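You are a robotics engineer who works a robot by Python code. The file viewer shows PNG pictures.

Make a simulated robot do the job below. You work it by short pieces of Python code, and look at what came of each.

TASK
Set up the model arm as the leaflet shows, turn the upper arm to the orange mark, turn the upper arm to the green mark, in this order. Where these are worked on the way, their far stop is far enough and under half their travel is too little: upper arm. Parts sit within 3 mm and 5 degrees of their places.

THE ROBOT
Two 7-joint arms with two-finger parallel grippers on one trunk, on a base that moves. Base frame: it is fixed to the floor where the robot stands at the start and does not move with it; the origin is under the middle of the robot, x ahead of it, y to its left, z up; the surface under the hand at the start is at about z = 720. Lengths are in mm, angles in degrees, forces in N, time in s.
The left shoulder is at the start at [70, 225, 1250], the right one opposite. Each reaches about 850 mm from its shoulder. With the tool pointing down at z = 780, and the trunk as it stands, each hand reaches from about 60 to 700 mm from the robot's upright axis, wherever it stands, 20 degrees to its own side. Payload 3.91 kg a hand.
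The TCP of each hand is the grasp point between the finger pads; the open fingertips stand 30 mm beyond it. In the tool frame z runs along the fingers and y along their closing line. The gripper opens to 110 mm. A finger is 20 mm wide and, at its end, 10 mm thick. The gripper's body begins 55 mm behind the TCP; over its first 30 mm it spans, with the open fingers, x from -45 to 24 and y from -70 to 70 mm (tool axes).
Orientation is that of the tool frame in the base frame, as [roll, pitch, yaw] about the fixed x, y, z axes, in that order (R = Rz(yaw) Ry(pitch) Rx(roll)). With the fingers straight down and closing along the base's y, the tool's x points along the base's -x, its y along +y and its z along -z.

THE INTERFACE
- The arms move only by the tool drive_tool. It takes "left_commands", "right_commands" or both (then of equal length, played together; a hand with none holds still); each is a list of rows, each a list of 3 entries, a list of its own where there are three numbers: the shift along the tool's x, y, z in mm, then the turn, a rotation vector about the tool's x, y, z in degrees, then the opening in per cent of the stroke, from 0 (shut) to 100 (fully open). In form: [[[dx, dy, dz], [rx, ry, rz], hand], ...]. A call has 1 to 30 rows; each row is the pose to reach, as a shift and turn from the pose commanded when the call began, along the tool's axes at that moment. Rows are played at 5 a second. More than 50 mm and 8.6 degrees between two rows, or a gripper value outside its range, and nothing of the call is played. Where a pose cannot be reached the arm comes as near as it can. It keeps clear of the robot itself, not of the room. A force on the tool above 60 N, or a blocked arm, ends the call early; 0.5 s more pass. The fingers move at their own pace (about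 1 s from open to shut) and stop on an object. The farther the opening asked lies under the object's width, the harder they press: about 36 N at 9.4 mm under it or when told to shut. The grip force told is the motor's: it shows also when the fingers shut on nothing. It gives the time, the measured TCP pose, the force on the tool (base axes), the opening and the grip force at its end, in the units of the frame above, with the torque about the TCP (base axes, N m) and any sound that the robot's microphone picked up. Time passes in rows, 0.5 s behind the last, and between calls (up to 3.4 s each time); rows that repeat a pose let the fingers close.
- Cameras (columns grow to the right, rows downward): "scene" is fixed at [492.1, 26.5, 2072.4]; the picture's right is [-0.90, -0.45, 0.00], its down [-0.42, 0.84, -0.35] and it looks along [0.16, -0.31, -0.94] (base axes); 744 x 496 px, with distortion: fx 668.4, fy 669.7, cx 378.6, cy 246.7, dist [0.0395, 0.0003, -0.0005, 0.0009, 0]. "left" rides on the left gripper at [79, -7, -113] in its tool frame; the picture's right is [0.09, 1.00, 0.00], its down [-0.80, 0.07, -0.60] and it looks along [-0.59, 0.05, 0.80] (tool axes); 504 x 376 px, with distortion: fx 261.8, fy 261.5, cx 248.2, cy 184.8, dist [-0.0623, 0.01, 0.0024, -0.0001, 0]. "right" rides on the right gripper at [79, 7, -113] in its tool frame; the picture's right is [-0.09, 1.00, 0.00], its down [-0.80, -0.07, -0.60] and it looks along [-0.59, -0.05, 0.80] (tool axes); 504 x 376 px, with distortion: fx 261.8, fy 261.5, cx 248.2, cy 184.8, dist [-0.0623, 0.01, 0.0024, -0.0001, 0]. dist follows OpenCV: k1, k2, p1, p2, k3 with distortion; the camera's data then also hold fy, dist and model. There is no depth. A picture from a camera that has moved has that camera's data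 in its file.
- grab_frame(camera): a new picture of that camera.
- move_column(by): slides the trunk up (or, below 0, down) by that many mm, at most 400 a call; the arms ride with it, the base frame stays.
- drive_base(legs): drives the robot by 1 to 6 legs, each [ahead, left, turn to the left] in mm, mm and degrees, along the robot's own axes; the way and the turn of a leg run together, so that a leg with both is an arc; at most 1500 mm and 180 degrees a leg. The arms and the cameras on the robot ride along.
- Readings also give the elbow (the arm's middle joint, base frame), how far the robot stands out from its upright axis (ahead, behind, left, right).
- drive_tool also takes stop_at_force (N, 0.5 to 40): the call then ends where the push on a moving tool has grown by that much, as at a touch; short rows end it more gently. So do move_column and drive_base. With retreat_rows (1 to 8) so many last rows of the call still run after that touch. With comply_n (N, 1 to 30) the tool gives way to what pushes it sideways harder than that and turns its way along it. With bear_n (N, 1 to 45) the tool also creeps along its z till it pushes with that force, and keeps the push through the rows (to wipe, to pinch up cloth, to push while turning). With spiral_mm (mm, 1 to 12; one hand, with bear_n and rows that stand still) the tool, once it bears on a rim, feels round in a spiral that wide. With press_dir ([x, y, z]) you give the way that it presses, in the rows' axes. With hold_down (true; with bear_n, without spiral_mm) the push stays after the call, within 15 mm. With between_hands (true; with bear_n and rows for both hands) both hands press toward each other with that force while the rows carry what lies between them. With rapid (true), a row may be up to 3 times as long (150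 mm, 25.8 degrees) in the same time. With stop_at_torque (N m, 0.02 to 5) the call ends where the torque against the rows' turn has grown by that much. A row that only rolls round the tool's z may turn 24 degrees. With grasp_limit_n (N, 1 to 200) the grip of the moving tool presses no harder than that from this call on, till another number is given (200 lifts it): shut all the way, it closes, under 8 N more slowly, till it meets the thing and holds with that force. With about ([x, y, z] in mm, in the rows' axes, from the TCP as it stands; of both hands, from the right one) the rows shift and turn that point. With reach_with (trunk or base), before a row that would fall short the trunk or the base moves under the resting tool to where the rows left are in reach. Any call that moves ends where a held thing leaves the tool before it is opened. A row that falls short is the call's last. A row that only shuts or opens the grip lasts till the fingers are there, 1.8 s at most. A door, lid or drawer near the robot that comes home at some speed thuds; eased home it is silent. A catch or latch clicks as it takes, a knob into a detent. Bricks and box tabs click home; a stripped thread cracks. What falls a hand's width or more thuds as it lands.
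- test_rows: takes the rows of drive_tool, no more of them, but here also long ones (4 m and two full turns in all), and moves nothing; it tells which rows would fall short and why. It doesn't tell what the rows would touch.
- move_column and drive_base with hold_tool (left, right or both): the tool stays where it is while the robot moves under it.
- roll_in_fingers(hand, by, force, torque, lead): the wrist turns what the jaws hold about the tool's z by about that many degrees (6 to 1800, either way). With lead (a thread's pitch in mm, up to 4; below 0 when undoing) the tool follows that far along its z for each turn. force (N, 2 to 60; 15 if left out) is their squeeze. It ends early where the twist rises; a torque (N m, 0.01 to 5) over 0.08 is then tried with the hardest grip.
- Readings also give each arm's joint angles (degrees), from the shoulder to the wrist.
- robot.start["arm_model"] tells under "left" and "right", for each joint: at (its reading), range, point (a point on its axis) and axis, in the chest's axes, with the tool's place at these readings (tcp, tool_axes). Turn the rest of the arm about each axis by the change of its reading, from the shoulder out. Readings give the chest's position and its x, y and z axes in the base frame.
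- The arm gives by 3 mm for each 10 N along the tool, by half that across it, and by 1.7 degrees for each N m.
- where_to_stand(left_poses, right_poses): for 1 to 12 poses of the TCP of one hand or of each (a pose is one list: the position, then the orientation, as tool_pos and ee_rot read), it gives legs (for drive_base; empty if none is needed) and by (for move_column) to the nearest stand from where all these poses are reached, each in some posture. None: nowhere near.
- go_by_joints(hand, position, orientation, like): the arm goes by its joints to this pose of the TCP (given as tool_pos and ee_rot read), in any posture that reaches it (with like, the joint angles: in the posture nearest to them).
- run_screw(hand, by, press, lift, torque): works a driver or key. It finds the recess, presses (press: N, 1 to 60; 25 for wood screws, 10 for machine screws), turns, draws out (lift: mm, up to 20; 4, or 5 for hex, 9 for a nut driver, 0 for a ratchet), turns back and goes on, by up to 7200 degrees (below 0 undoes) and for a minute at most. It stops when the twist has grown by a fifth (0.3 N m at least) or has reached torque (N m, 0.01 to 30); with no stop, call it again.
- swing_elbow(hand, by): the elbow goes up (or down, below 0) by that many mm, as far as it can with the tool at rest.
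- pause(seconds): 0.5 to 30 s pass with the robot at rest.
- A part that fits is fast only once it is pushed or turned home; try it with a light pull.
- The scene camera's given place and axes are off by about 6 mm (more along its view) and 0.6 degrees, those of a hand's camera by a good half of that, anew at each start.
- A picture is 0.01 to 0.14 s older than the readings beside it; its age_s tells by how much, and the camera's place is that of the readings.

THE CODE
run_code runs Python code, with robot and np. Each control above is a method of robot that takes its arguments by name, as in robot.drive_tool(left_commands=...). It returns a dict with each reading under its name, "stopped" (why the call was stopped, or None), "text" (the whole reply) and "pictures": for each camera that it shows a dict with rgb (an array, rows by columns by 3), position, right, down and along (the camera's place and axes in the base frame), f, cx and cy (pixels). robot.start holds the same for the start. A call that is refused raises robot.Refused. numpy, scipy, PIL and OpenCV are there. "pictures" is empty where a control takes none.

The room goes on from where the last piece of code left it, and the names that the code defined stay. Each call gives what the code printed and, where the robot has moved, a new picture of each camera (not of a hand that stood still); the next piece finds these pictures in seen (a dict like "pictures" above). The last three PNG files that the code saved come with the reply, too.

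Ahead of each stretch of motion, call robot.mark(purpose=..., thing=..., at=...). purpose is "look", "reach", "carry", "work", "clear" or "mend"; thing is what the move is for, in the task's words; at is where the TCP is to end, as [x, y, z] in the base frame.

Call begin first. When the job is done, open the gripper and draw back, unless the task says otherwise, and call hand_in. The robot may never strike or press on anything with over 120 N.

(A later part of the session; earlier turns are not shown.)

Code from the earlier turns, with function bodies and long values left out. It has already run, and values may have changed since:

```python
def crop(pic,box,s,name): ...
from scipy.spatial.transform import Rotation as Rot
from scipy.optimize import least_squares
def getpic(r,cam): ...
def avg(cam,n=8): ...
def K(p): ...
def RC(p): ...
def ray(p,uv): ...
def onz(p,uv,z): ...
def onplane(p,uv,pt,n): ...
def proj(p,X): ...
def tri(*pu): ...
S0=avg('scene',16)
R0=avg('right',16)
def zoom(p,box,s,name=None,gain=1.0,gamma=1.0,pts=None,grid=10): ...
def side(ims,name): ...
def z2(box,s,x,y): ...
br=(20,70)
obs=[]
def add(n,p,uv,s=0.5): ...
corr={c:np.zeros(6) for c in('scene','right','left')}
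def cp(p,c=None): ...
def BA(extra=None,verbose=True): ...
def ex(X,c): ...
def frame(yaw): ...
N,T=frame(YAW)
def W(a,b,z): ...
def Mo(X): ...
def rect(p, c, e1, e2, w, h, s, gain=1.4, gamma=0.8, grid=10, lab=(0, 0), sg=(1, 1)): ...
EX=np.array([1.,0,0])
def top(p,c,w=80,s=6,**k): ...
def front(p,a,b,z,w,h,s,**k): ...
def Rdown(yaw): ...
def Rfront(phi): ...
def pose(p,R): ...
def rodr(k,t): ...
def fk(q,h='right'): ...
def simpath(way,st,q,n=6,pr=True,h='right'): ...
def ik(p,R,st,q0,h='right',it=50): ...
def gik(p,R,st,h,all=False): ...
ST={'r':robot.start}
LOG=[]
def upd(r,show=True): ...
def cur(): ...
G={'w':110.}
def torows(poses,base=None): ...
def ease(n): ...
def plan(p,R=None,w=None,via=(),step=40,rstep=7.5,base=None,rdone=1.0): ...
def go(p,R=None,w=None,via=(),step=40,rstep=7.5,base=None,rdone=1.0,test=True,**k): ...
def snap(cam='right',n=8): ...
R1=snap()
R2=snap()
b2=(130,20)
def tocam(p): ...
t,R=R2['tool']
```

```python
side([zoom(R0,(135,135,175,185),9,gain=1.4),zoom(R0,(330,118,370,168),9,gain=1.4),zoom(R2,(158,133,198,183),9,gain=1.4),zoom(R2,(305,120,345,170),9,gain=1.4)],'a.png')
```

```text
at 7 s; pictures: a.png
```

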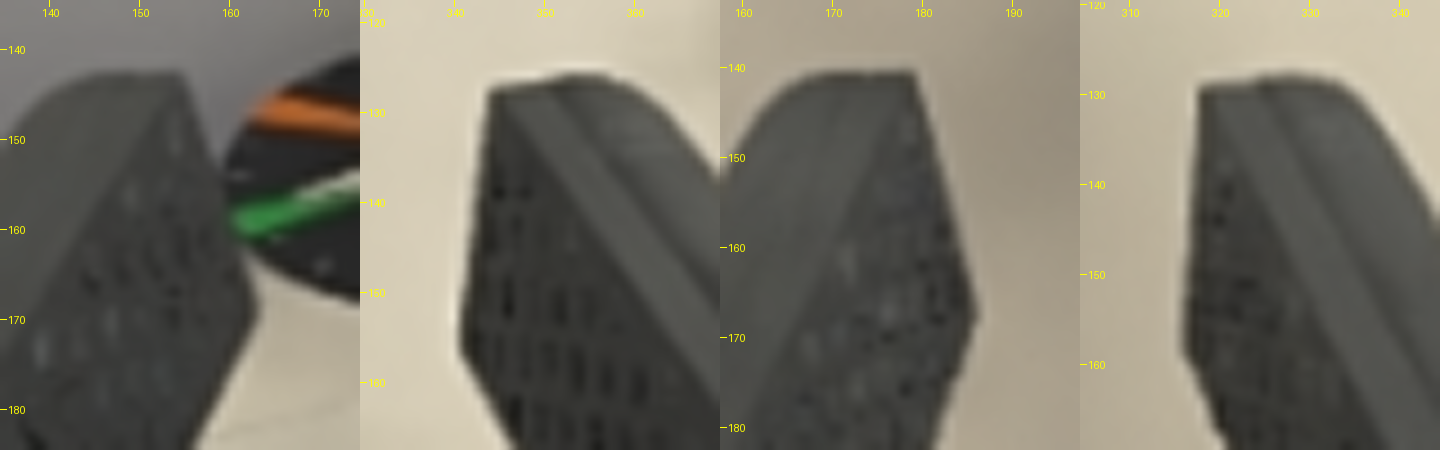

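```python
R0['tool']=(np.array(robot.start['right_tool_pos']),Rot.from_euler('xyz',robot.start['right_ee_rot'],degrees=True))
ax=np.mean([tocam(p)[1] for p in (R0,R1,R2)],0)
TC={k:R2[k] for k in('f','fy','cx','cy','dist','cam')};TC['position']=np.array([78.7,6.9,-113.]);TC['right'],TC['down'],TC['along']=ax
tips=[((10,-55,29.7),(154.8,142.5)),((-10,-55,29.7),(163.4,169.4)),((10,55,29.7),(343.7,127.3)),((-10,55,29.7),(340.4,156.6)),
((10,-40.05,29.7),(179.3,140.3)),((-10,-40.05,29.7),(186.4,167.6)),((10,40.05,29.7),(317.6,129.2)),((-10,40.05,29.7),(315.7,158.6))]
obs[:]=[o for o in obs if not(o[1] is R2 and o[0] in('sc1','fB'))]
add('sc1',R2,(25,86.5));add('fB',R2,(489.8,185.8));add('c1',R2,(48.8,99))
def ex(X,c):
    z=np.array([X['sc%d'%i][2] for i in (1,2,3,4)]);zc=np.array([X['c%d'%i][2] for i in (1,2,3,4)])
    r=list((z-z.mean())/.2)+list((zc-zc.mean())/.2)+[(zc.mean()-728)/4,(z.mean()-zc.mean()-2)/1]
    r+=list(((proj(cp(TC,c['right']),[t[0] for t in tips])-np.array([t[1] for t in tips]))/.4).ravel())
    return r
X=BA(ex)
print((proj(cp(TC),[t[0] for t in tips])-np.array([t[1] for t in tips])).round(1).tolist(),cp(TC)['position'])
def toolof(p):
    # tool pose as implied by the camera's given pose
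    A=RC(p).T@RC(TC);U,_,V=np.linalg.svd(A);R=Rot.from_matrix(U@V);return p['position']-R.apply(TC['position']),R
print(toolof(R2)[0],toolof(R2)[1].as_euler('xyz',degrees=True))
```

```text
scene [-0.76 -2.91 -0.44 -0.24  0.39  0.25]
right [-0.51 -1.02  5.78  0.3  -0.    0.01]
left [ 0.3  -0.7  -0.29 -0.09 -0.04 -0.03]
c1 [ 647.8 -468.2  727.2] [(-0.3, -0.6), (-0.2, 0.3), (0.2, -0.5)]
c2 [ 450.5 -446.   727.1] [(0.1, 0.0), (0.0, 0.1)]
c3 [ 602.7 -872.2  727.1] [(-0.2, -0.0), (-0.1, -0.2)]
c4 [ 406.2 -849.8  727.1] [(-0.0, 0.6), (-0.4, 0.4)]
elb [ 517.5 -472.6  947.2] [(0.0, -0.4), (0.2, -0.2)]
fA [ 553.4 -146.1  762.1] [(-0.1, -0.2), (0.2, 0.1), (0.0, -0.3)]
fB [818.8 -78.1 764.7] [(0.1, 0.4), (-0.2, -0.1), (-0.0, 0.1)]
g [ 698.2 -294.6  756.6] [(0.0, -0.0), (-0.0, -0.2), (0.1, 1.0)]
gs1 [ 694.9 -313.   766.1] [(-0.2, 0.1), (-0.2, 0.4), (1.0, -1.0)]
gs2 [ 700.3 -274.9  766.8] [(-0.0, 0.0), (0.0, 0.1), (0.2, -0.2)]
m1 [ 430.5 -806.8  826.6] [(-0.2, 0.1), (-0.2, -0.0)]
m2 [ 488.9 -815.9  825.3] [(0.3, -0.2), (0.3, 0.0)]
m3 [ 442.  -726.1  824.5] [(-0.1, 0.1), (-0.1, 0.0)]
sc1 [ 632.  -481.1  728.8] [(0.1, -0.3), (0.2, 0.1), (0.1, -0.1)]
sc2 [ 463.7 -462.5  728.8] [(0.3, -0.2), (0.3, 0.2)]
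sc3 [ 590.1 -856.8  728.8] [(0.0, 0.0), (-0.0, 0.0)]
sc4 [ 421.9 -837.7  728.8] [(0.1, 0.1), (0.0, 0.1)]
stud [ 483.  -611.  1072.1] [(-0.2, 0.2), (-0.2, 0.0)]
[[-0.2, -0.5], [0.4, 0.7], [0.2, -0.3], [-0.5, 0.5], [-0.0, -0.5], [0.4, 0.7], [0.0, -0.4], [-0.2, 0.2]] [  76.13944962    6.16767136 -107.74598955]
[ 693.42930733 -290.58774408  851.47307565] [-179.97519886    0.34077699  171.06812021]
at 7 s; pictures: none, as the robot has not moved
```

```python
go([697.4,-294,758],Rdown(171.8),80,via=[[697.4,-294,810]],base=toolof(R2),step=25)
R3=snap()
def grip(w,**k):
    r=upd(robot.drive_tool(right_commands=[[[0,0,0],[0,0,0],w/1.1]],**k));G['w']=w;return r
print(toolof(R3)[0],toolof(R3)[1].as_euler('xyz',degrees=True))
zoom(R3,(170,110,330,230),7,'a.png',gain=1.5,gamma=.6,pts=proj(cp(R3),[X['gs1'],X['gs2']]))
```

```text
t: 8.9
right_tool_pos: [697.4, -298.2, 757.3]
right_ee_rot: [180.0, -0.2, 171.7]
right_ft_force: [1.3, -0.5, 0.5]
right_wrist_torque: [-0.02, 0.03, 0.02]
right_gripper_width: 79.8
right_grip_force: 0.0
right_joint angles: [15.2, 105.4, -53.5, 90.7, -52.2, 14.5, 134.9]
right_elbow: [466.4, -366.0, 1184.5]
right joints allow a turn about the tool's z of: [40.0, -360.0]
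robot x, y, heading: [82.9, -7.9, 40.0]
chest position: [85.6, -8.5, 1120.2]
[ 696.22850319 -294.50685611  755.79554462] [179.95842052  -0.36530836 171.5467546 ]
at 9 s; pictures: scene, right, a.png
```

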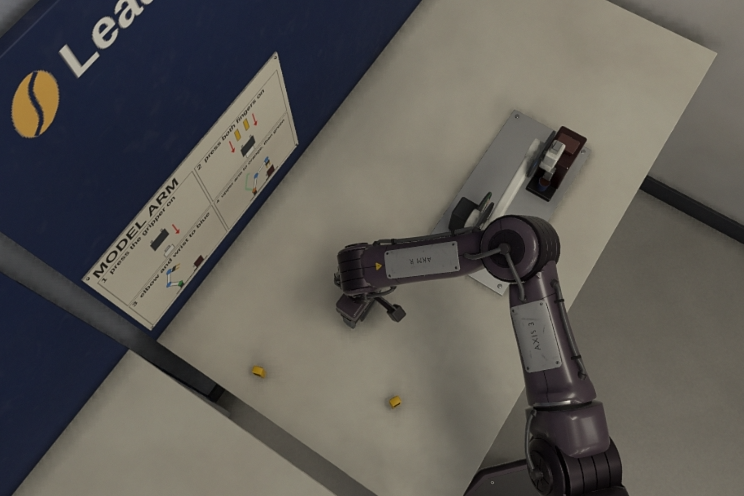

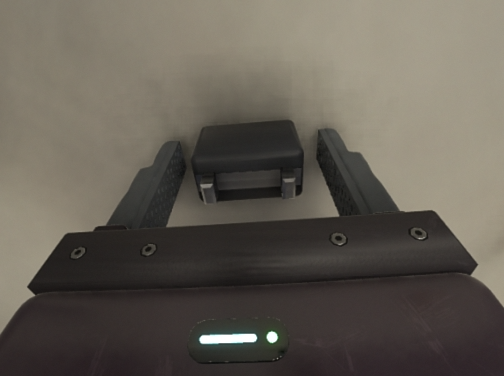

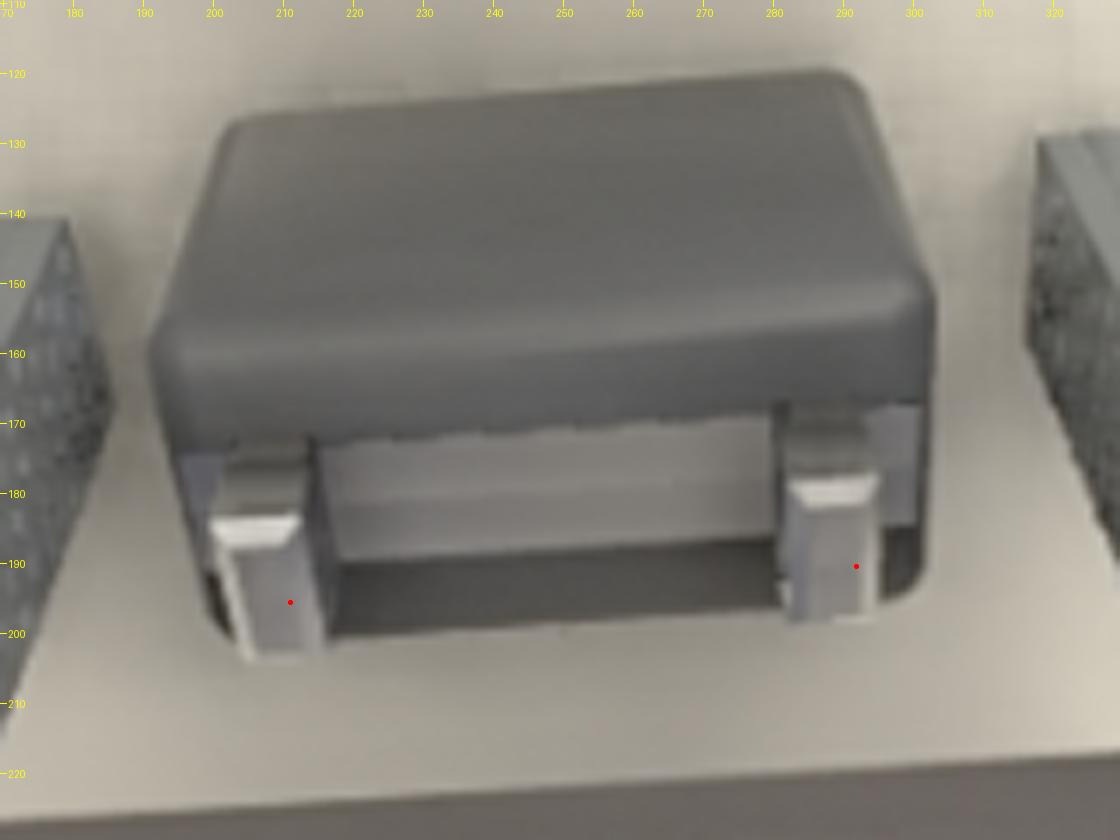

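```python
grip(0)
R4=snap()
assert 45<ST['r']['right_gripper_width']<58
robot.mark(purpose='carry',thing='gripper of the model arm',at=[483,-611,1098])
upd(robot.move_column(by=210),False)
go([482,-612,1168],Rdown(173.6),via=[[680,-330,1130],[540,-540,1190]])
R5=snap()
print(toolof(R5)[0],toolof(R5)[1].as_euler('xyz',degrees=True))
zoom(R5,(170,70,330,220),7,'a.png',gain=1.3,gamma=.8,pts=proj(cp(R5),[X['stud']]))
```

```text
t: 10.2
right_tool_pos: [697.4, -295.7, 756.4]
right_ee_rot: [-180.0, -0.5, 171.7]
right_ft_force: [0.0, -0.9, 0.4]
right_mean force: [0.1, -0.17, 0.22]
right_wrist_torque: [-0.01, -0.03, -0.02]
right_gripper_width: 55.5
right_grip_force: 36.1
right_joint angles: [15.1, 105.1, -53.1, 90.5, -52.6, 14.6, 134.7]
right_elbow: [465.4, -365.3, 1183.9]
right joints allow a turn about the tool's z of: [40.0, -360.0]
robot x, y, heading: [82.9, -7.9, 40.0]
chest position: [85.5, -8.5, 1120.2]
t: 16.6
right_tool_pos: [480.0, -611.6, 1167.4]
right_ee_rot: [179.8, 0.3, 173.6]
right_ft_force: [-1.6, 1.3, -0.9]
right_wrist_torque: [0.01, -0.01, 0.02]
right_gripper_width: 55.5
right_grip_force: 35.7
right_joint angles: [33.6, 145.0, -100.1, 81.6, -44.4, 49.4, 90.4]
right_elbow: [301.0, -366.1, 1522.8]
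right joints allow a turn about the tool's z of: [100.0, -340.0]
robot x, y, heading: [82.9, -7.9, 40.0]
chest position: [84.0, -10.1, 1330.4]
[ 478.96378699 -608.71197508 1167.93718584] [1.79915014e+02 1.07092036e-01 1.73581251e+02]
at 17 s; pictures: scene, right, left, a.png
```

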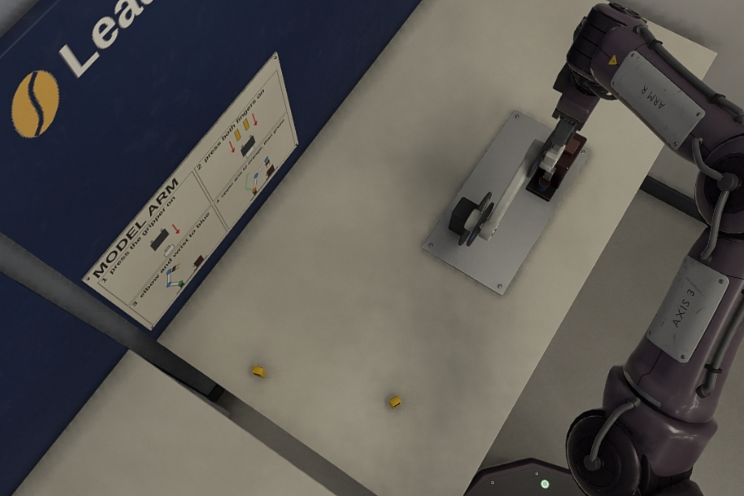

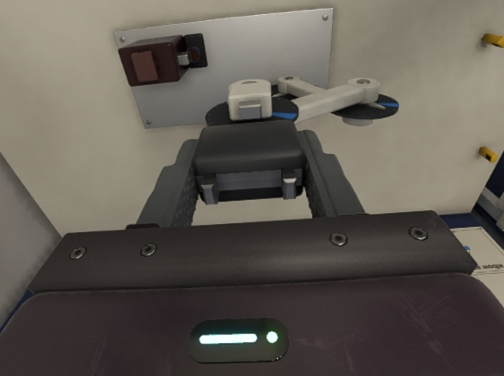

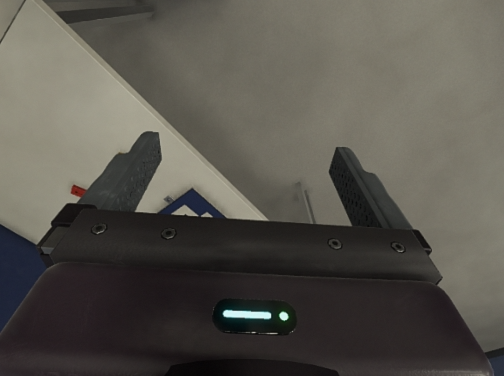

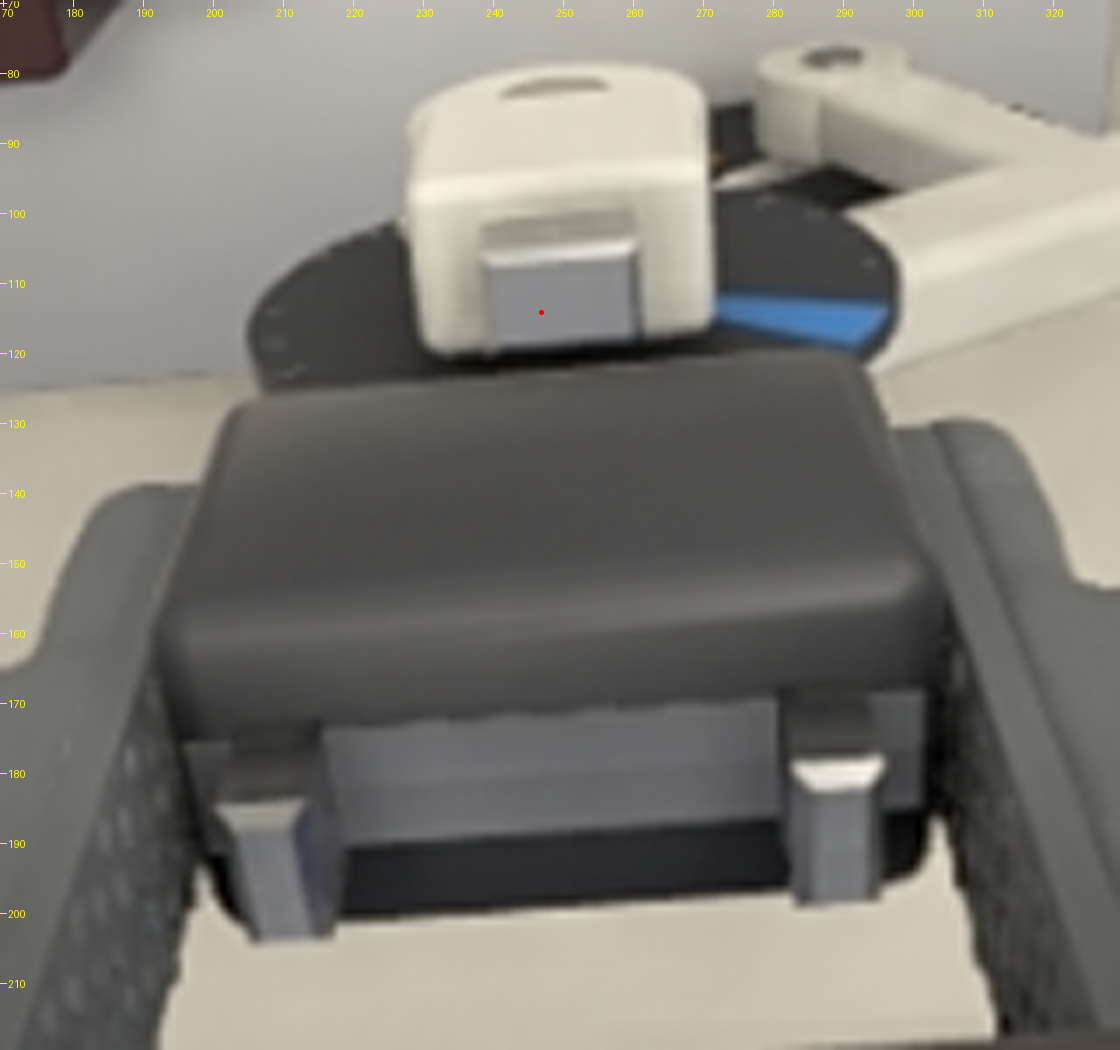

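```python
S5=snap('scene')
side([zoom(R5,(105,20,215,135),6,gain=1.3),zoom(R5,(270,0,410,135),6,gain=1.3)],'a.png')
side([zoom(R0,(48,170,108,230),12,gain=1.3),zoom(S0,(520,122,580,182),12,gain=1.5)],'b.png')
c=cp(TC)
for nm,uv,z in [('s1',(273,885),-10),('s2',(838,847),-10),('railfl',(182,742),0),('railfr',(924,688),0),('railbl',(205,855),0),('railbr',(920,808),0),('bl',(300,397),36),('br',(780,351),36),('backl',(380,920),0),('backr',(770,890),0)]:
    print(nm,onz(c,z2((170,70),7,*uv),z).round(1))
for p in (R3,R4,R5):print(p['position'],tocam(p)[0])
```

```text
s1 [ -1.7 -19.8 -10. ]
s2 [ -1.8  18.9 -10. ]
railfl [  3.9 -26.7   0. ]
railfr [ 4.  26.2  0. ]
railbl [ -6.4 -27.1   0. ]
railbr [-6.6 26.2  0. ]
bl [ 13.9 -20.5  36. ]
br [14.5 19.9 36. ]
backl [-13.9 -14.9   0. ]
backr [-13.5  15.1   0. ]
[ 620.1 -276.3  869.3] [  80.04221199   10.51188044 -111.72128118]
[ 621.3 -276.1  871.1] [  79.13025267    8.40919857 -114.01380834]
[ 401.3 -593.2 1280.8] [  79.6657051     9.90996815 -113.78478792]
at 17 s; pictures: a.png, b.png
```

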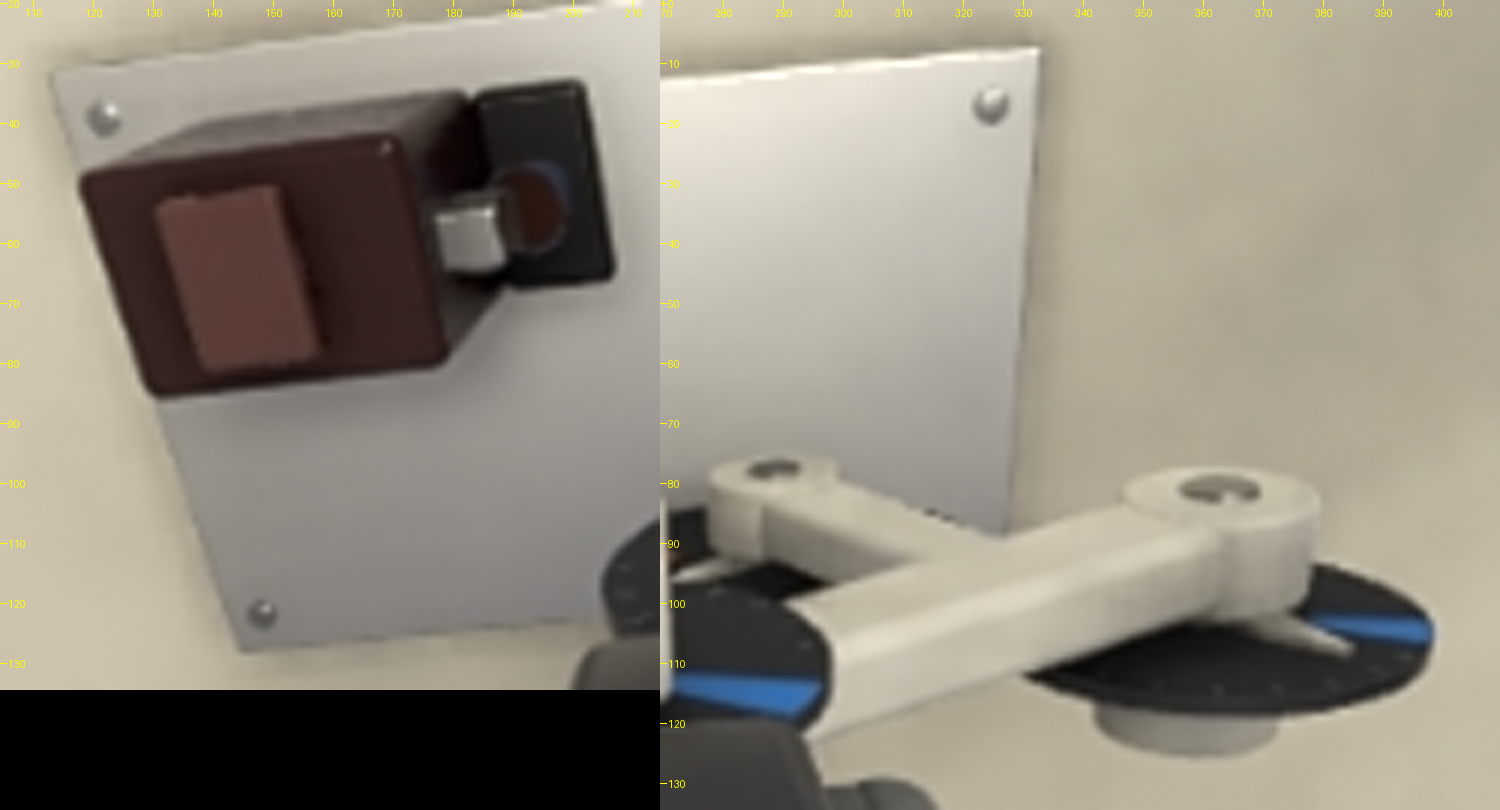

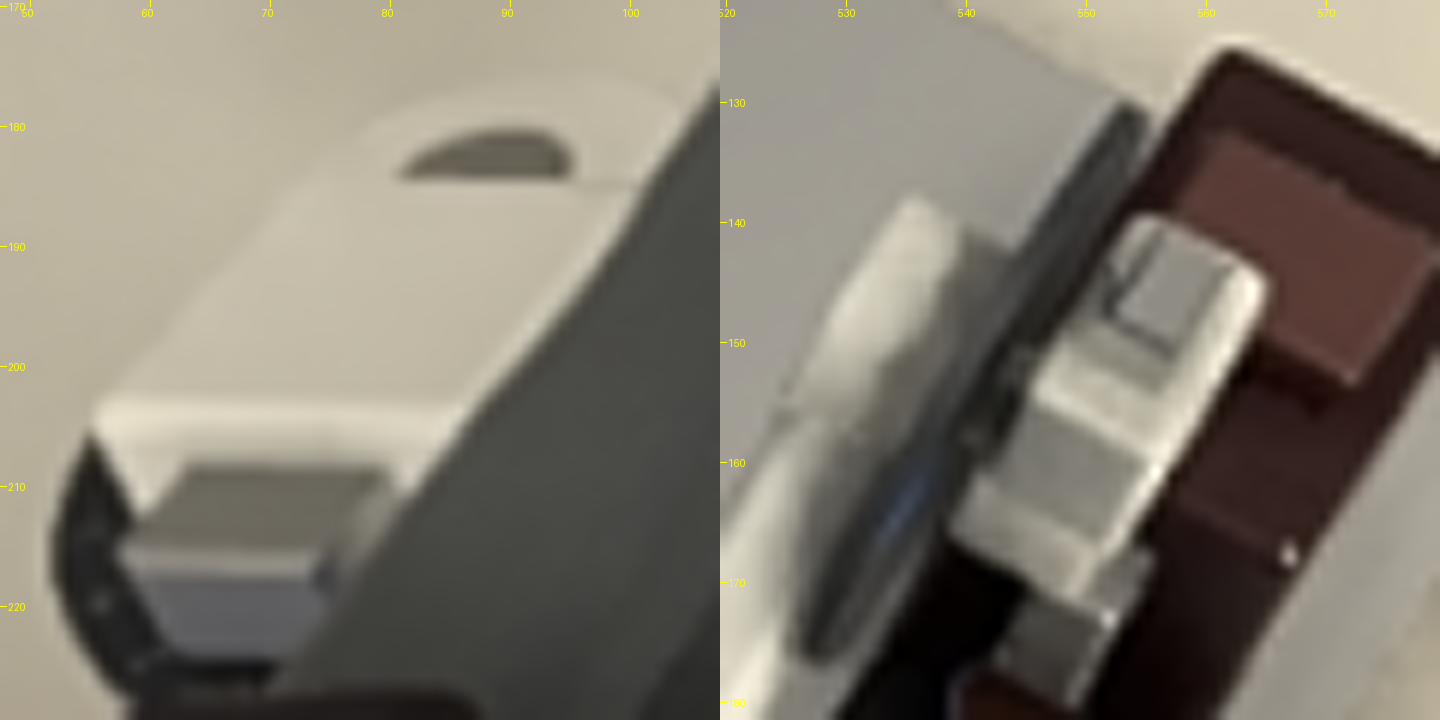

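```python
def cp(p,c=None,d=None):
    c=(corr[p['cam']] if c is None else c)+(p.get('dv',np.zeros(6)) if d is None else d)
    R=RC(p);q=dict(p);U,_,V=np.linalg.svd(R);R=U@V
    q['position']=np.array(p['position'])+R.T@c[:3]
    q['right'],q['down'],q['along']=Rot.from_rotvec(np.radians(c[3:])).as_matrix()@R
    return q
def pj(q,Xs):
    C=(np.asarray(Xs)-q['position'])@RC(q).T;x=C[...,0]/C[...,2];y=C[...,1]/C[...,2];r2=x*x+y*y;k=q['dist'];f=1+k[0]*r2+k[1]*r2*r2
    return np.stack([(x*f+2*k[2]*x*y+k[3]*(r2+2*x*x))*q['f']+q['cx'],(y*f+k[2]*(r2+2*y*y)+2*k[3]*x*y)*q['fy']+q['cy']],-1)
def BA(extra=None,show=None):
    names=sorted({o[0] for o in obs});X0=[]
    for n in names:
        l=[(cp(o[1]),o[2]) for o in obs if o[0]==n]
        X0.append(X[n] if n in X else tri(*l)[0] if len(l)>1 else onz(*l[0],740))
    views={}
    for o in obs: views.setdefault(id(o[1]),[o[1],[]])[1].append(o)
    V=[(p,np.array([names.index(o[0]) for o in l]),np.array([o[2] for o in l]),np.array([o[3] for o in l])[:,None]) for p,l in views.values()];nv=len(V)
    def un(x): return dict(zip(('scene','right','left'),x[:18].reshape(3,6))),x[18:18+6*nv].reshape(nv,6),x[18+6*nv:].reshape(-1,3)
    def f(x):
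        c,d,P=un(x);r=[]
        for (p,ix,uv,s),di in zip(V,d):
            r.append(((pj(cp(p,c[p['cam']],di),P[ix])-uv)/s).ravel());r.append(di/np.array([.9,.9,.9,.1,.1,.1])*(100 if p['cam']=='scene' else 1))
        r+=[c['scene']/[4,4,8,.4,.4,.4],c['right']/[2,2,4,.25,.25,.25],c['left']/[2,2,4,.25,.25,.25]]
        if extra: r.append(np.array(extra(dict(zip(names,P)),c)))
        return np.concatenate(r)
    s=least_squares(f,np.r_[corr['scene'],corr['right'],corr['left'],np.ravel([v[0].get('dv',np.zeros(6)) for v in V]),np.ravel(X0)],loss='soft_l1',f_scale=2)
    c,d,P=un(s.x);corr.update(c)
    for v,di in zip(V,d): v[0]['dv']=di
    Xn=dict(zip(names,P));print('right',c['right'].round(2),'last view',d[-1].round(2))
    for n in names:
        if show is None or n in show: print(n,Xn[n].round(1),Mo(Xn[n]).round(1)[:2],[tuple((pj(cp(o[1]),Xn[n])-o[2]).round(1).tolist()) for o in obs if o[0]==n])
    return Xn
def toolof(p):
    a=cp(p);b=cp(TC);R=Rot.from_matrix(RC(a).T@RC(b));return a['position']-R.apply(b['position']),R
def ptool(p): t,R=toolof(p);print('tool',t.round(1),Mo(t).round(1),R.as_euler('xyz',degrees=True).round(2))
for n,u in [('sc4',(104,118)),('sc3',(262,613)),('c4',(48,72)),('c3',(241,653)),('m1',(77,176)),('m2',(148,402))]: add(n,R5,z2((105,20),6,*u))
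for n,u in [('sc2',(991,105)),('c2',(1041,47)),('elb',(1219,490)),('sho',(773,468)),('eptr',(1357,652))]: add(n,R5,z2((270,0),6,u[0]-660,u[1]))
add('sho',R0,z2(br,6,1021,416));add('eptr',R0,z2(br,6,1267,770))
obs[:]=[o for o in obs if o[0]!='stud']
add('stud',R5,z2((170,70),7,564,303),.4);add('stud',R0,z2((48,170),12,243,617),.5);add('stud',S0,z2((520,122),12,1172-720,285),.4)
add('gs1',R3,z2((170,110),7,270,602),.5);add('gs2',R3,z2((170,110),7,833,563),.5)
X=BA(ex);ptool(R5)
t,R=toolof(R5);print(R.inv().apply(X['stud']-t))
def topm(p,a,b,z,w=70,s=9,**k): return rect(p,W(a,b,z),-T,N,w,w,s,lab=(b,a),sg=(-1,1),**k)
m=Mo(X['stud'])
side([topm(R5,m[0],m[1],m[2],gain=1.1),topm(R5,m[0],m[1],m[2]-12,gain=1.1)],'a.png')
```

```text
right [-0.33 -0.75  5.84  0.19  0.06 -0.02] last view [ 0.47 -0.22 -0.09 -0.01 -0.01  0.  ]
c1 [ 646.9 -469.   726.8] [ 695.2 -393.9] [(-0.3, -0.5), (-0.3, 0.2), (0.2, -0.4)]
c2 [ 449.7 -447.   726.8] [ 496.8 -394.1] [(0.0, -0.1), (-0.2, 0.1), (0.3, -0.0)]
c3 [ 602.1 -873.5  726.8] [ 695.7 -800.9] [(-0.3, -0.1), (0.0, -0.2), (-0.1, -0.1)]
c4 [ 405.1 -851.2  726.8] [ 497.4 -800.8] [(0.0, 0.6), (-0.4, 0.2), (0.0, 0.1)]
elb [ 516.6 -472.6  948.7] [ 566.1 -412.1] [(0.0, -0.4), (0.3, 0.0), (-0.1, -0.1)]
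eptr [ 541.9 -456.6  982.6] [ 589.4 -393.4] [(0.0, 0.0), (-0.0, -0.1)]
fA [ 552.7 -146.7  762. ] [565.6 -84.2] [(-0.1, -0.2), (0.1, 0.1), (0.0, -0.3)]
fB [818.8 -79.2 764. ] [822.5  12.6] [(0.0, 0.2), (-0.1, -0.0), (-0.0, 0.0)]
g [ 697.5 -295.3  756.3] [ 726.1 -215.7] [(0.1, 0.0), (-0.1, -0.1), (0.1, 1.0)]
gs1 [ 694.1 -313.7  766.5] [ 724.8 -234.3] [(-0.2, 0.2), (-0.2, 0.4), (1.0, -0.9), (-0.0, -0.0)]
gs2 [ 699.8 -275.8  766.5] [ 726.2 -196.1] [(-0.1, 0.0), (0.0, 0.0), (0.0, -0.1), (0.1, -0.0)]
m1 [ 429.5 -808.4  826.3] [ 517.  -755.5] [(-0.2, -0.0), (-0.3, -0.2), (0.2, 0.1)]
m2 [ 488.3 -816.4  826.2] [ 576.2 -756.9] [(0.2, -0.3), (0.3, 0.2), (-0.1, -0.2)]
m3 [ 441.1 -726.4  825.5] [ 519.3 -672.7] [(-0.1, 0.2), (-0.2, 0.0)]
sc1 [ 631.1 -481.8  728.5] [ 680.9 -408.5] [(0.2, -0.2), (0.2, 0.0), (0.0, -0.0)]
sc2 [ 462.6 -463.2  728.5] [ 511.4 -408.8] [(0.4, -0.1), (0.2, 0.0), (0.1, 0.2)]
sc3 [ 589.1 -858.   728.5] [ 681. -787.] [(0.1, 0.1), (-0.0, -0.1), (0.0, 0.2)]
sc4 [ 421.  -839.1  728.5] [ 511.9 -787. ] [(0.1, 0.0), (0.1, 0.1), (-0.0, -0.0)]
sho [ 537.9 -547.3  796.8] [ 595.6 -483.9] [(0.0, 0.0), (-0.0, -0.0)]
stud [ 481.2 -607.3 1076.6] [ 545.9 -549.9] [(-0.0, 0.0), (0.0, 0.0), (0.1, 0.1)]
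tool [ 479.5 -608.2 1168. ] [ 544.3 -551.  1168. ] [1.7984e+02 1.6000e-01 1.7358e+02]
[-1.30386254  0.83251811 91.46882357]
at 17 s; pictures: a.png
```

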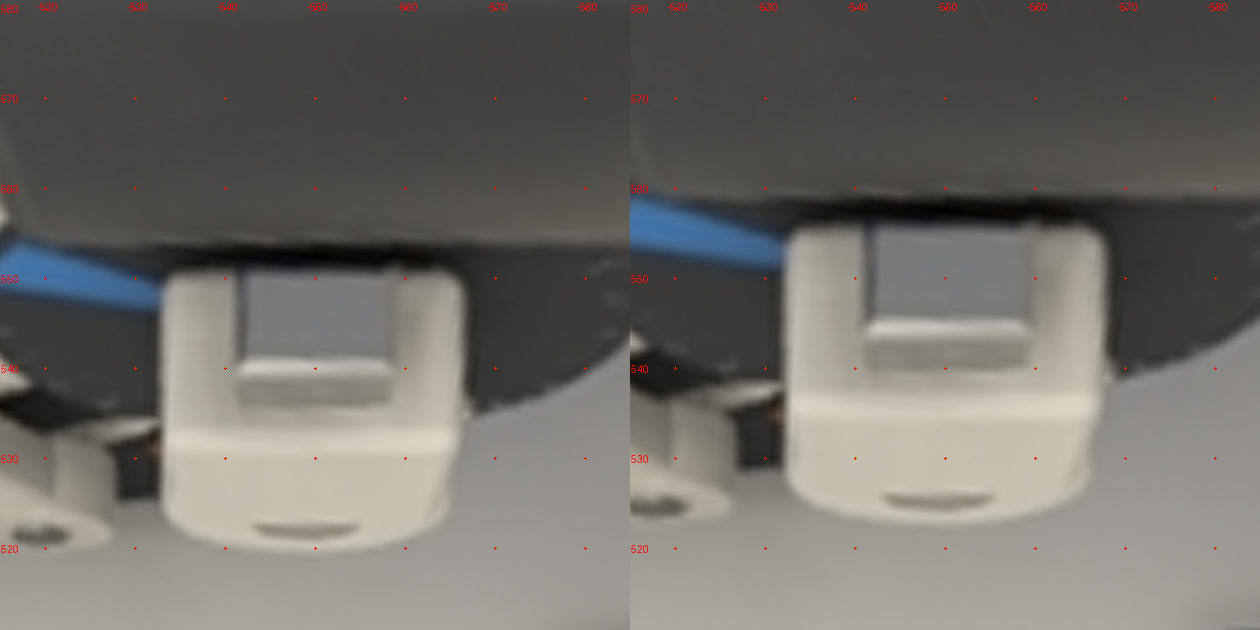

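```python
def rel(d,rv=(0,0,0),w=None,step=20,**k):
    w=G['w'] if w is None else w;d=np.array(d,float);rv=np.array(rv,float);n=1
    while True:
        s=ease(n);m=np.diff(np.r_[0,s]).max()
        if m*np.linalg.norm(d)<=step and m*np.linalg.norm(rv)<=7.5:break
        n+=1
    r=upd(robot.drive_tool(right_commands=[[(d*x).tolist(),(rv*x).tolist(),w/1.1] for x in s],**k));G['w']=w;return r
rel([-.5,1.1,50],step=15)
R6=snap();ptool(R6)
side([topm(R6,m[0],m[1],m[2]-12,gain=1.1),topm(R5,m[0],m[1],m[2]-12,gain=1.1)],'a.png')
```

```text
t: 18.2
right_tool_pos: [482.3, -611.7, 1116.9]
right_ee_rot: [179.9, 0.3, 173.6]
right_ft_force: [0.6, -1.2, -1.3]
right_wrist_torque: [0.01, 0.0, 0.0]
right_gripper_width: 55.5
right_grip_force: 36.1
right_joint angles: [38.9, 141.3, -103.7, 81.9, -42.5, 43.6, 91.8]
right_elbow: [300.5, -388.5, 1499.8]
right joints allow a turn about the tool's z of: [100.0, -340.0]
robot x, y, heading: [82.9, -7.9, 40.0]
chest position: [84.0, -10.1, 1330.4]
tool [ 481.1 -610.1 1117.5] [ 546.1 -552.7 1117.5] [179.89   0.28 173.49]
at 18 s; pictures: scene, right, a.png
```

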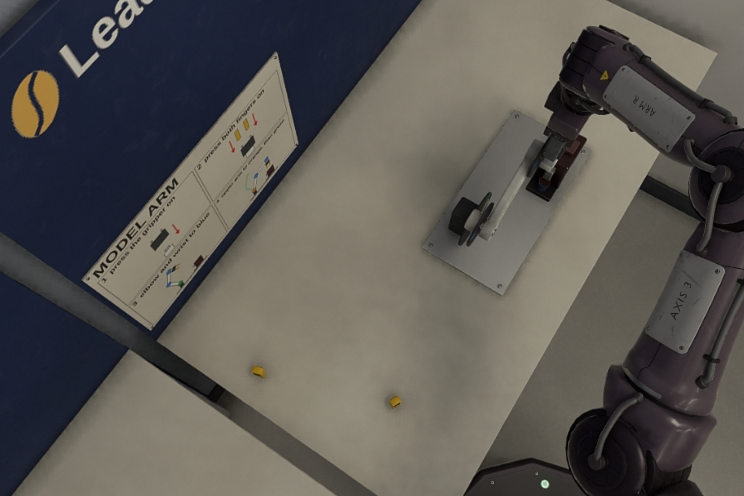

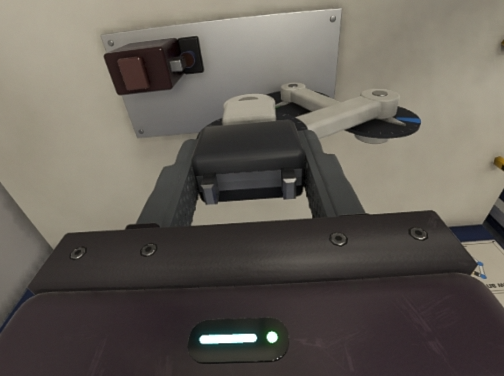

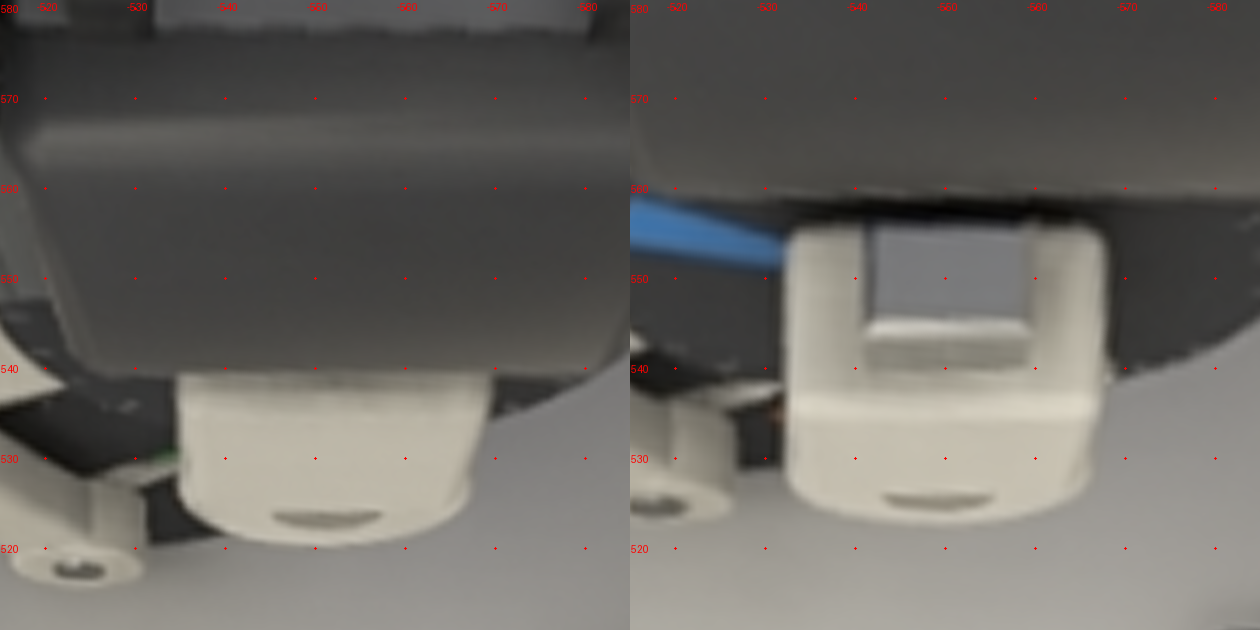

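```python
robot.mark(purpose='work',thing='press the gripper on',at=[482,-610,1100])
upd(robot.drive_tool(right_commands=[[[-.3,.6,z],[0,0,0],0] for z in np.arange(2,19,1.5).tolist()],stop_at_force=7))
R7=snap();ptool(R7)
side([topm(R7,m[0],m[1],m[2]-12,gain=1.1)],'a.png')
```

```text
t: 20.9
right_tool_pos: [481.9, -610.0, 1101.3]
right_ee_rot: [180.0, -0.2, 173.6]
right_ft_force: [-0.7, -0.2, 5.2]
right_wrist_torque: [0.03, 0.29, 0.04]
right_gripper_width: 55.5
right_grip_force: 35.2
right_joint angles: [40.3, 139.6, -105.0, 81.4, -42.1, 42.2, 92.1]
right_elbow: [305.2, -392.8, 1494.4]
right joints allow a turn about the tool's z of: [100.0, -340.0]
robot x, y, heading: [82.9, -7.9, 40.0]
chest position: [84.3, -10.3, 1330.5]
heard: snap
tool [ 481.  -610.3 1102.6] [ 546.  -552.9 1102.6] [179.9   -0.25 173.6 ]
at 21 s; pictures: scene, right, a.png
```

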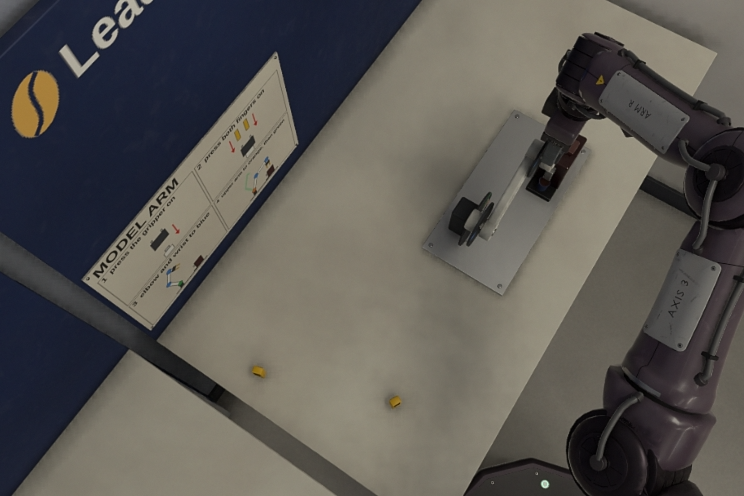

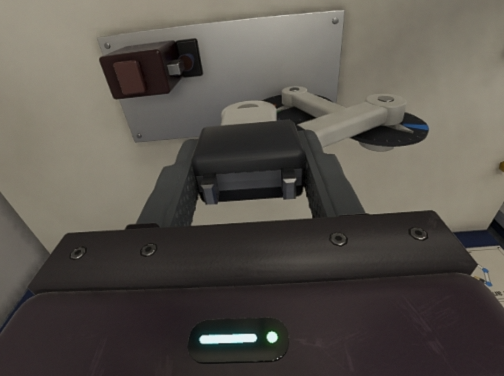

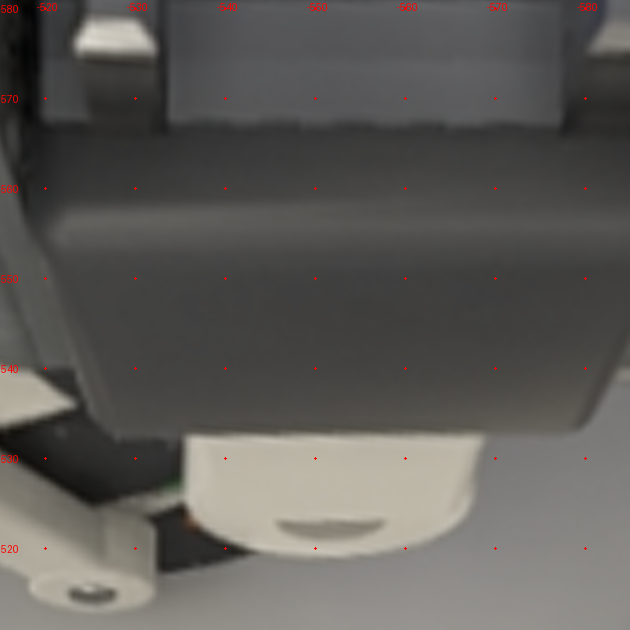

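```python
upd(robot.drive_tool(right_commands=[[[0,0,z],[0,0,0],0] for z in (-1.2,-2.4,-3.4,-3.4,-3.4)]))
R8=snap();ptool(R8)
side([zoom(R7,(200,75,440,165),3),zoom(R8,(200,75,440,165),3)],'a.png')
```

```text
t: 22.0
right_tool_pos: [481.9, -609.9, 1101.4]
right_ee_rot: [180.0, -0.2, 173.6]
right_ft_force: [-2.2, -1.5, -3.1]
right_mean force: [-1.75, -0.88, -2.36]
right_wrist_torque: [-0.02, 0.11, -0.01]
right_gripper_width: 55.5
right_grip_force: 35.6
right_joint angles: [40.2, 139.8, -104.8, 81.8, -42.2, 42.0, 92.2]
right_elbow: [303.7, -390.7, 1491.1]
right joints allow a turn about the tool's z of: [100.0, -340.0]
robot x, y, heading: [82.9, -7.9, 40.0]
chest position: [84.0, -11.9, 1330.6]
tool [ 481.  -610.3 1102.6] [ 546.  -552.8 1102.6] [179.9   -0.29 173.6 ]
at 22 s; pictures: scene, a.png
```

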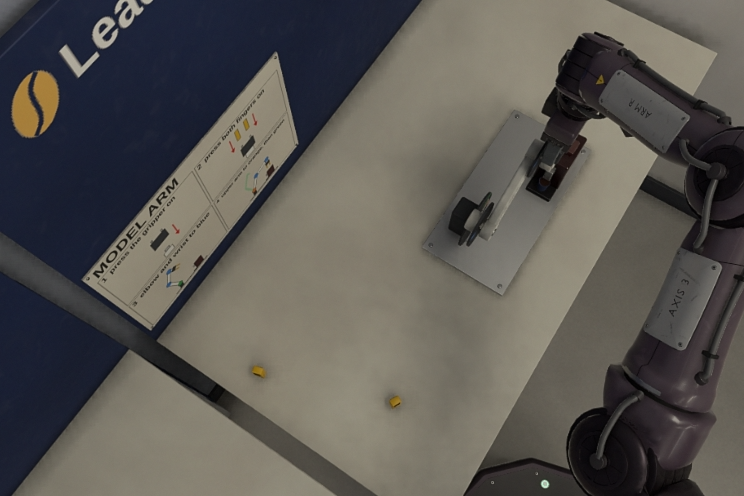

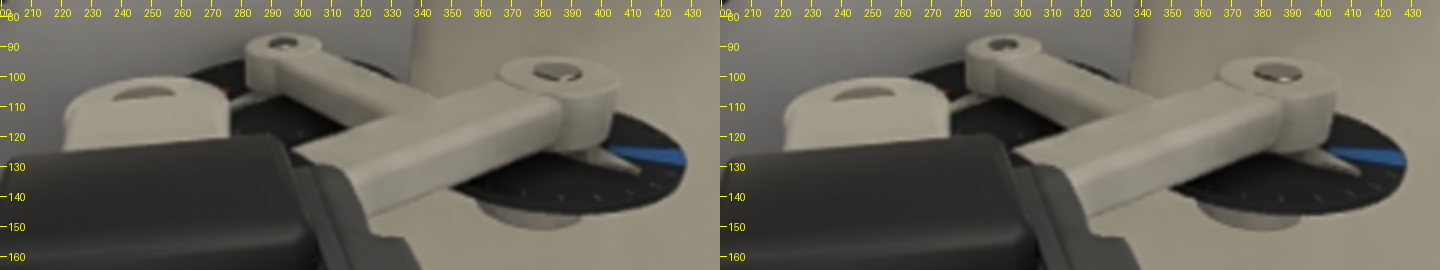

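```python
c=cp(TC)
for u in [(942,548),(1000,541),(1035,555),(1070,615),(1092,655),(1150,662),(1200,740),(1248,810),(200,605),(150,640),(118,722),(55,742),(0,840)]:
    print(u,onplane(c,z2(b2,5,*u),[10,0,0],EX).round(1))
side([top(R2,[818.8,-79.2,764],w=60,s=8,gain=1.2),top(R0,[552.7,-146.7,763],w=60,s=8,gain=1.2),top(S5,[552.7,-146.7,763],w=60,s=8,gain=1.2)],'a.png')
for u in [(748,118),(858,86),(740,240)]:
    print(onz(cp(R2),z2((444,145),9,u[0]-630,u[1]),720))
```

```text
(942, 548) [10.  40.1 29.2]
(1000, 541) [10.  46.9 30. ]
(1035, 555) [10.  49.7 25.8]
(1070, 615) [10.  49.4 11.5]
(1092, 655) [10.  49.1  3.2]
(1150, 662) [10.  54.1  1.1]
(1200, 740) [ 10.   53.8 -12.6]
(1248, 810) [ 10.   53.8 -23. ]
(200, 605) [ 10.  -46.   29.9]
(150, 640) [ 10.  -49.8  22.1]
(118, 722) [ 10.  -48.2   4.5]
(55, 742) [ 10.  -53.9   1.5]
(0, 840) [ 10.  -53.5 -14.8]
[811.53252578 -86.0328105  720.        ]
[809.86256458 -73.21358752 720.        ]
[830.76808738 -82.9406838  720.        ]
at 22 s; pictures: a.png
```

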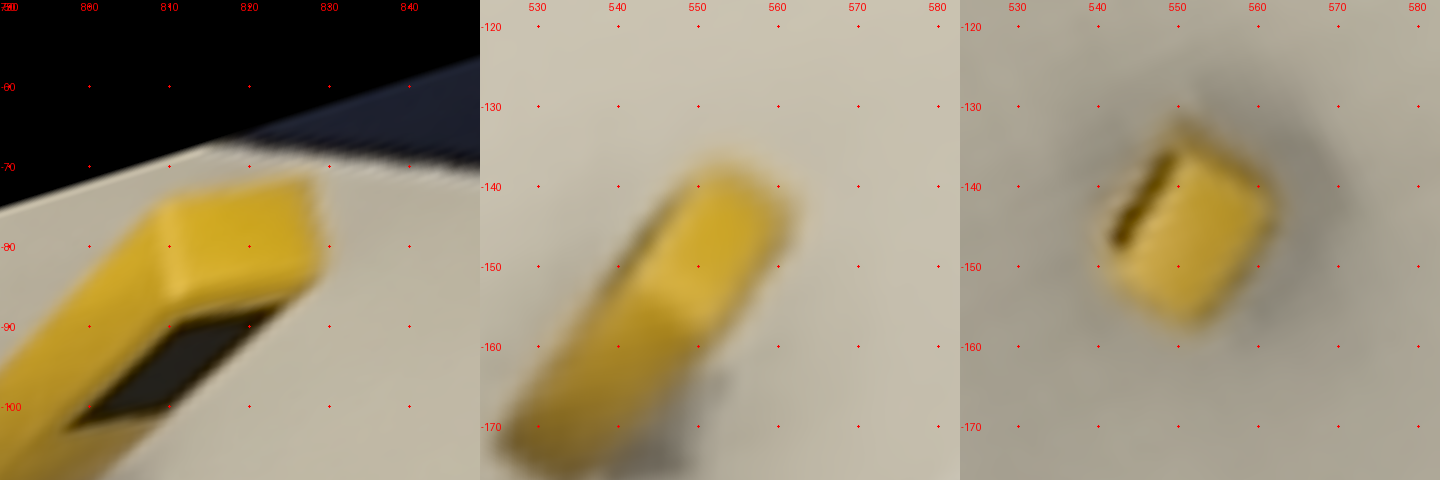

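```python
robot.mark(purpose='clear',thing='gripper of the model arm',at=[482,-610,1160])
grip(76)
ps=plan([817,-80,1045],Rdown(188.5),76,via=[[482,-610,1230],[482,-610,1240],[700,-330,1150]],step=42)
p0,R0_=cur()
# keep heading and opening until the tips are over the studs
k=[i for i,x in enumerate(ps) if x[0][2]>1155][0];n=len(ps)
ps=[(p,R0_ if i<=k else Rot.from_rotvec((Rdown(188.5)*R0_.inv()).as_rotvec()*(i-k)/(n-1-k))*R0_,76 if i<=k+1 else 40) for i,(p,R,w) in enumerate(ps)]
print([x[0].round().tolist() for x in ps[:8]],n)
t=robot.test_rows(right_commands=torows(ps))['text'];print(t)
if 'would fall short' not in t:
    robot.mark(purpose='reach',thing='first finger of the model arm',at=[819,-79,769])
    upd(robot.drive_tool(right_commands=torows(ps)));G['w']=40
    if not ST['r']['stopped']:
        upd(robot.move_column(by=-210))
        R9=snap();ptool(R9)
        side([top(R9,[818.8,-79.2,764],w=60,s=10,gain=1.2),top(R9,[818.8,-79.2,720],w=60,s=10,gain=1.2)],'a.png')
```

```text
t: 23.3
right_tool_pos: [481.3, -611.4, 1102.7]
right_ee_rot: [-179.9, 0.5, 173.6]
right_ft_force: [-0.5, 0.5, -0.2]
right_mean force: [-0.45, -0.45, -1.06]
right_wrist_torque: [0.01, 0.02, 0.02]
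right_gripper_width: 75.4
right_grip_force: 0.2
right_joint angles: [40.6, 140.3, -105.0, 82.0, -41.9, 41.7, 92.2]
right_elbow: [301.3, -390.2, 1494.4]
right joints allow a turn about the tool's z of: [100.0, -340.0]
robot x, y, heading: [82.9, -7.9, 40.0]
chest position: [85.4, -11.5, 1330.1]
[[481.0, -611.0, 1116.0], [482.0, -610.0, 1143.0], [489.0, -601.0, 1181.0], [510.0, -572.0, 1198.0], [534.0, -540.0, 1199.0], [557.0, -507.0, 1194.0], [580.0, -475.0, 1187.0], [602.0, -443.0, 1178.0]] 20
every row is in reach
t: 28.4
right_tool_pos: [816.6, -78.0, 1046.7]
right_ee_rot: [179.8, 0.0, -171.5]
right_ft_force: [0.2, -0.1, 0.7]
right_wrist_torque: [0.03, 0.02, 0.02]
right_gripper_width: 40.4
right_grip_force: 0.0
right_joint angles: [-55.7, 131.0, 17.6, 70.2, -52.6, 34.8, 140.6]
right_elbow: [560.0, -194.0, 1429.3]
right joints allow a turn about the tool's z of: [40.0, -340.0]
robot x, y, heading: [82.9, -7.9, 40.0]
chest position: [86.8, -8.4, 1331.0]
t: 31.5
right_tool_pos: [815.3, -77.6, 836.5]
right_ee_rot: [179.9, 0.0, -171.6]
right_ft_force: [0.7, -0.4, -0.3]
right_wrist_torque: [0.0, 0.0, -0.01]
right_gripper_width: 40.4
right_grip_force: 0.0
right_joint angles: [-55.5, 131.3, 17.0, 70.3, -52.1, 35.2, 141.0]
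right_elbow: [559.1, -194.5, 1217.6]
robot x, y, heading: [82.9, -7.9, 40.0]
chest position: [86.4, -7.7, 1120.9]
tool [813.8 -76.4 837. ] [817.3  14.8 837. ] [ 1.7980e+02 -4.0000e-02 -1.7163e+02]
at 31 s; pictures: scene, right, left, a.png
```

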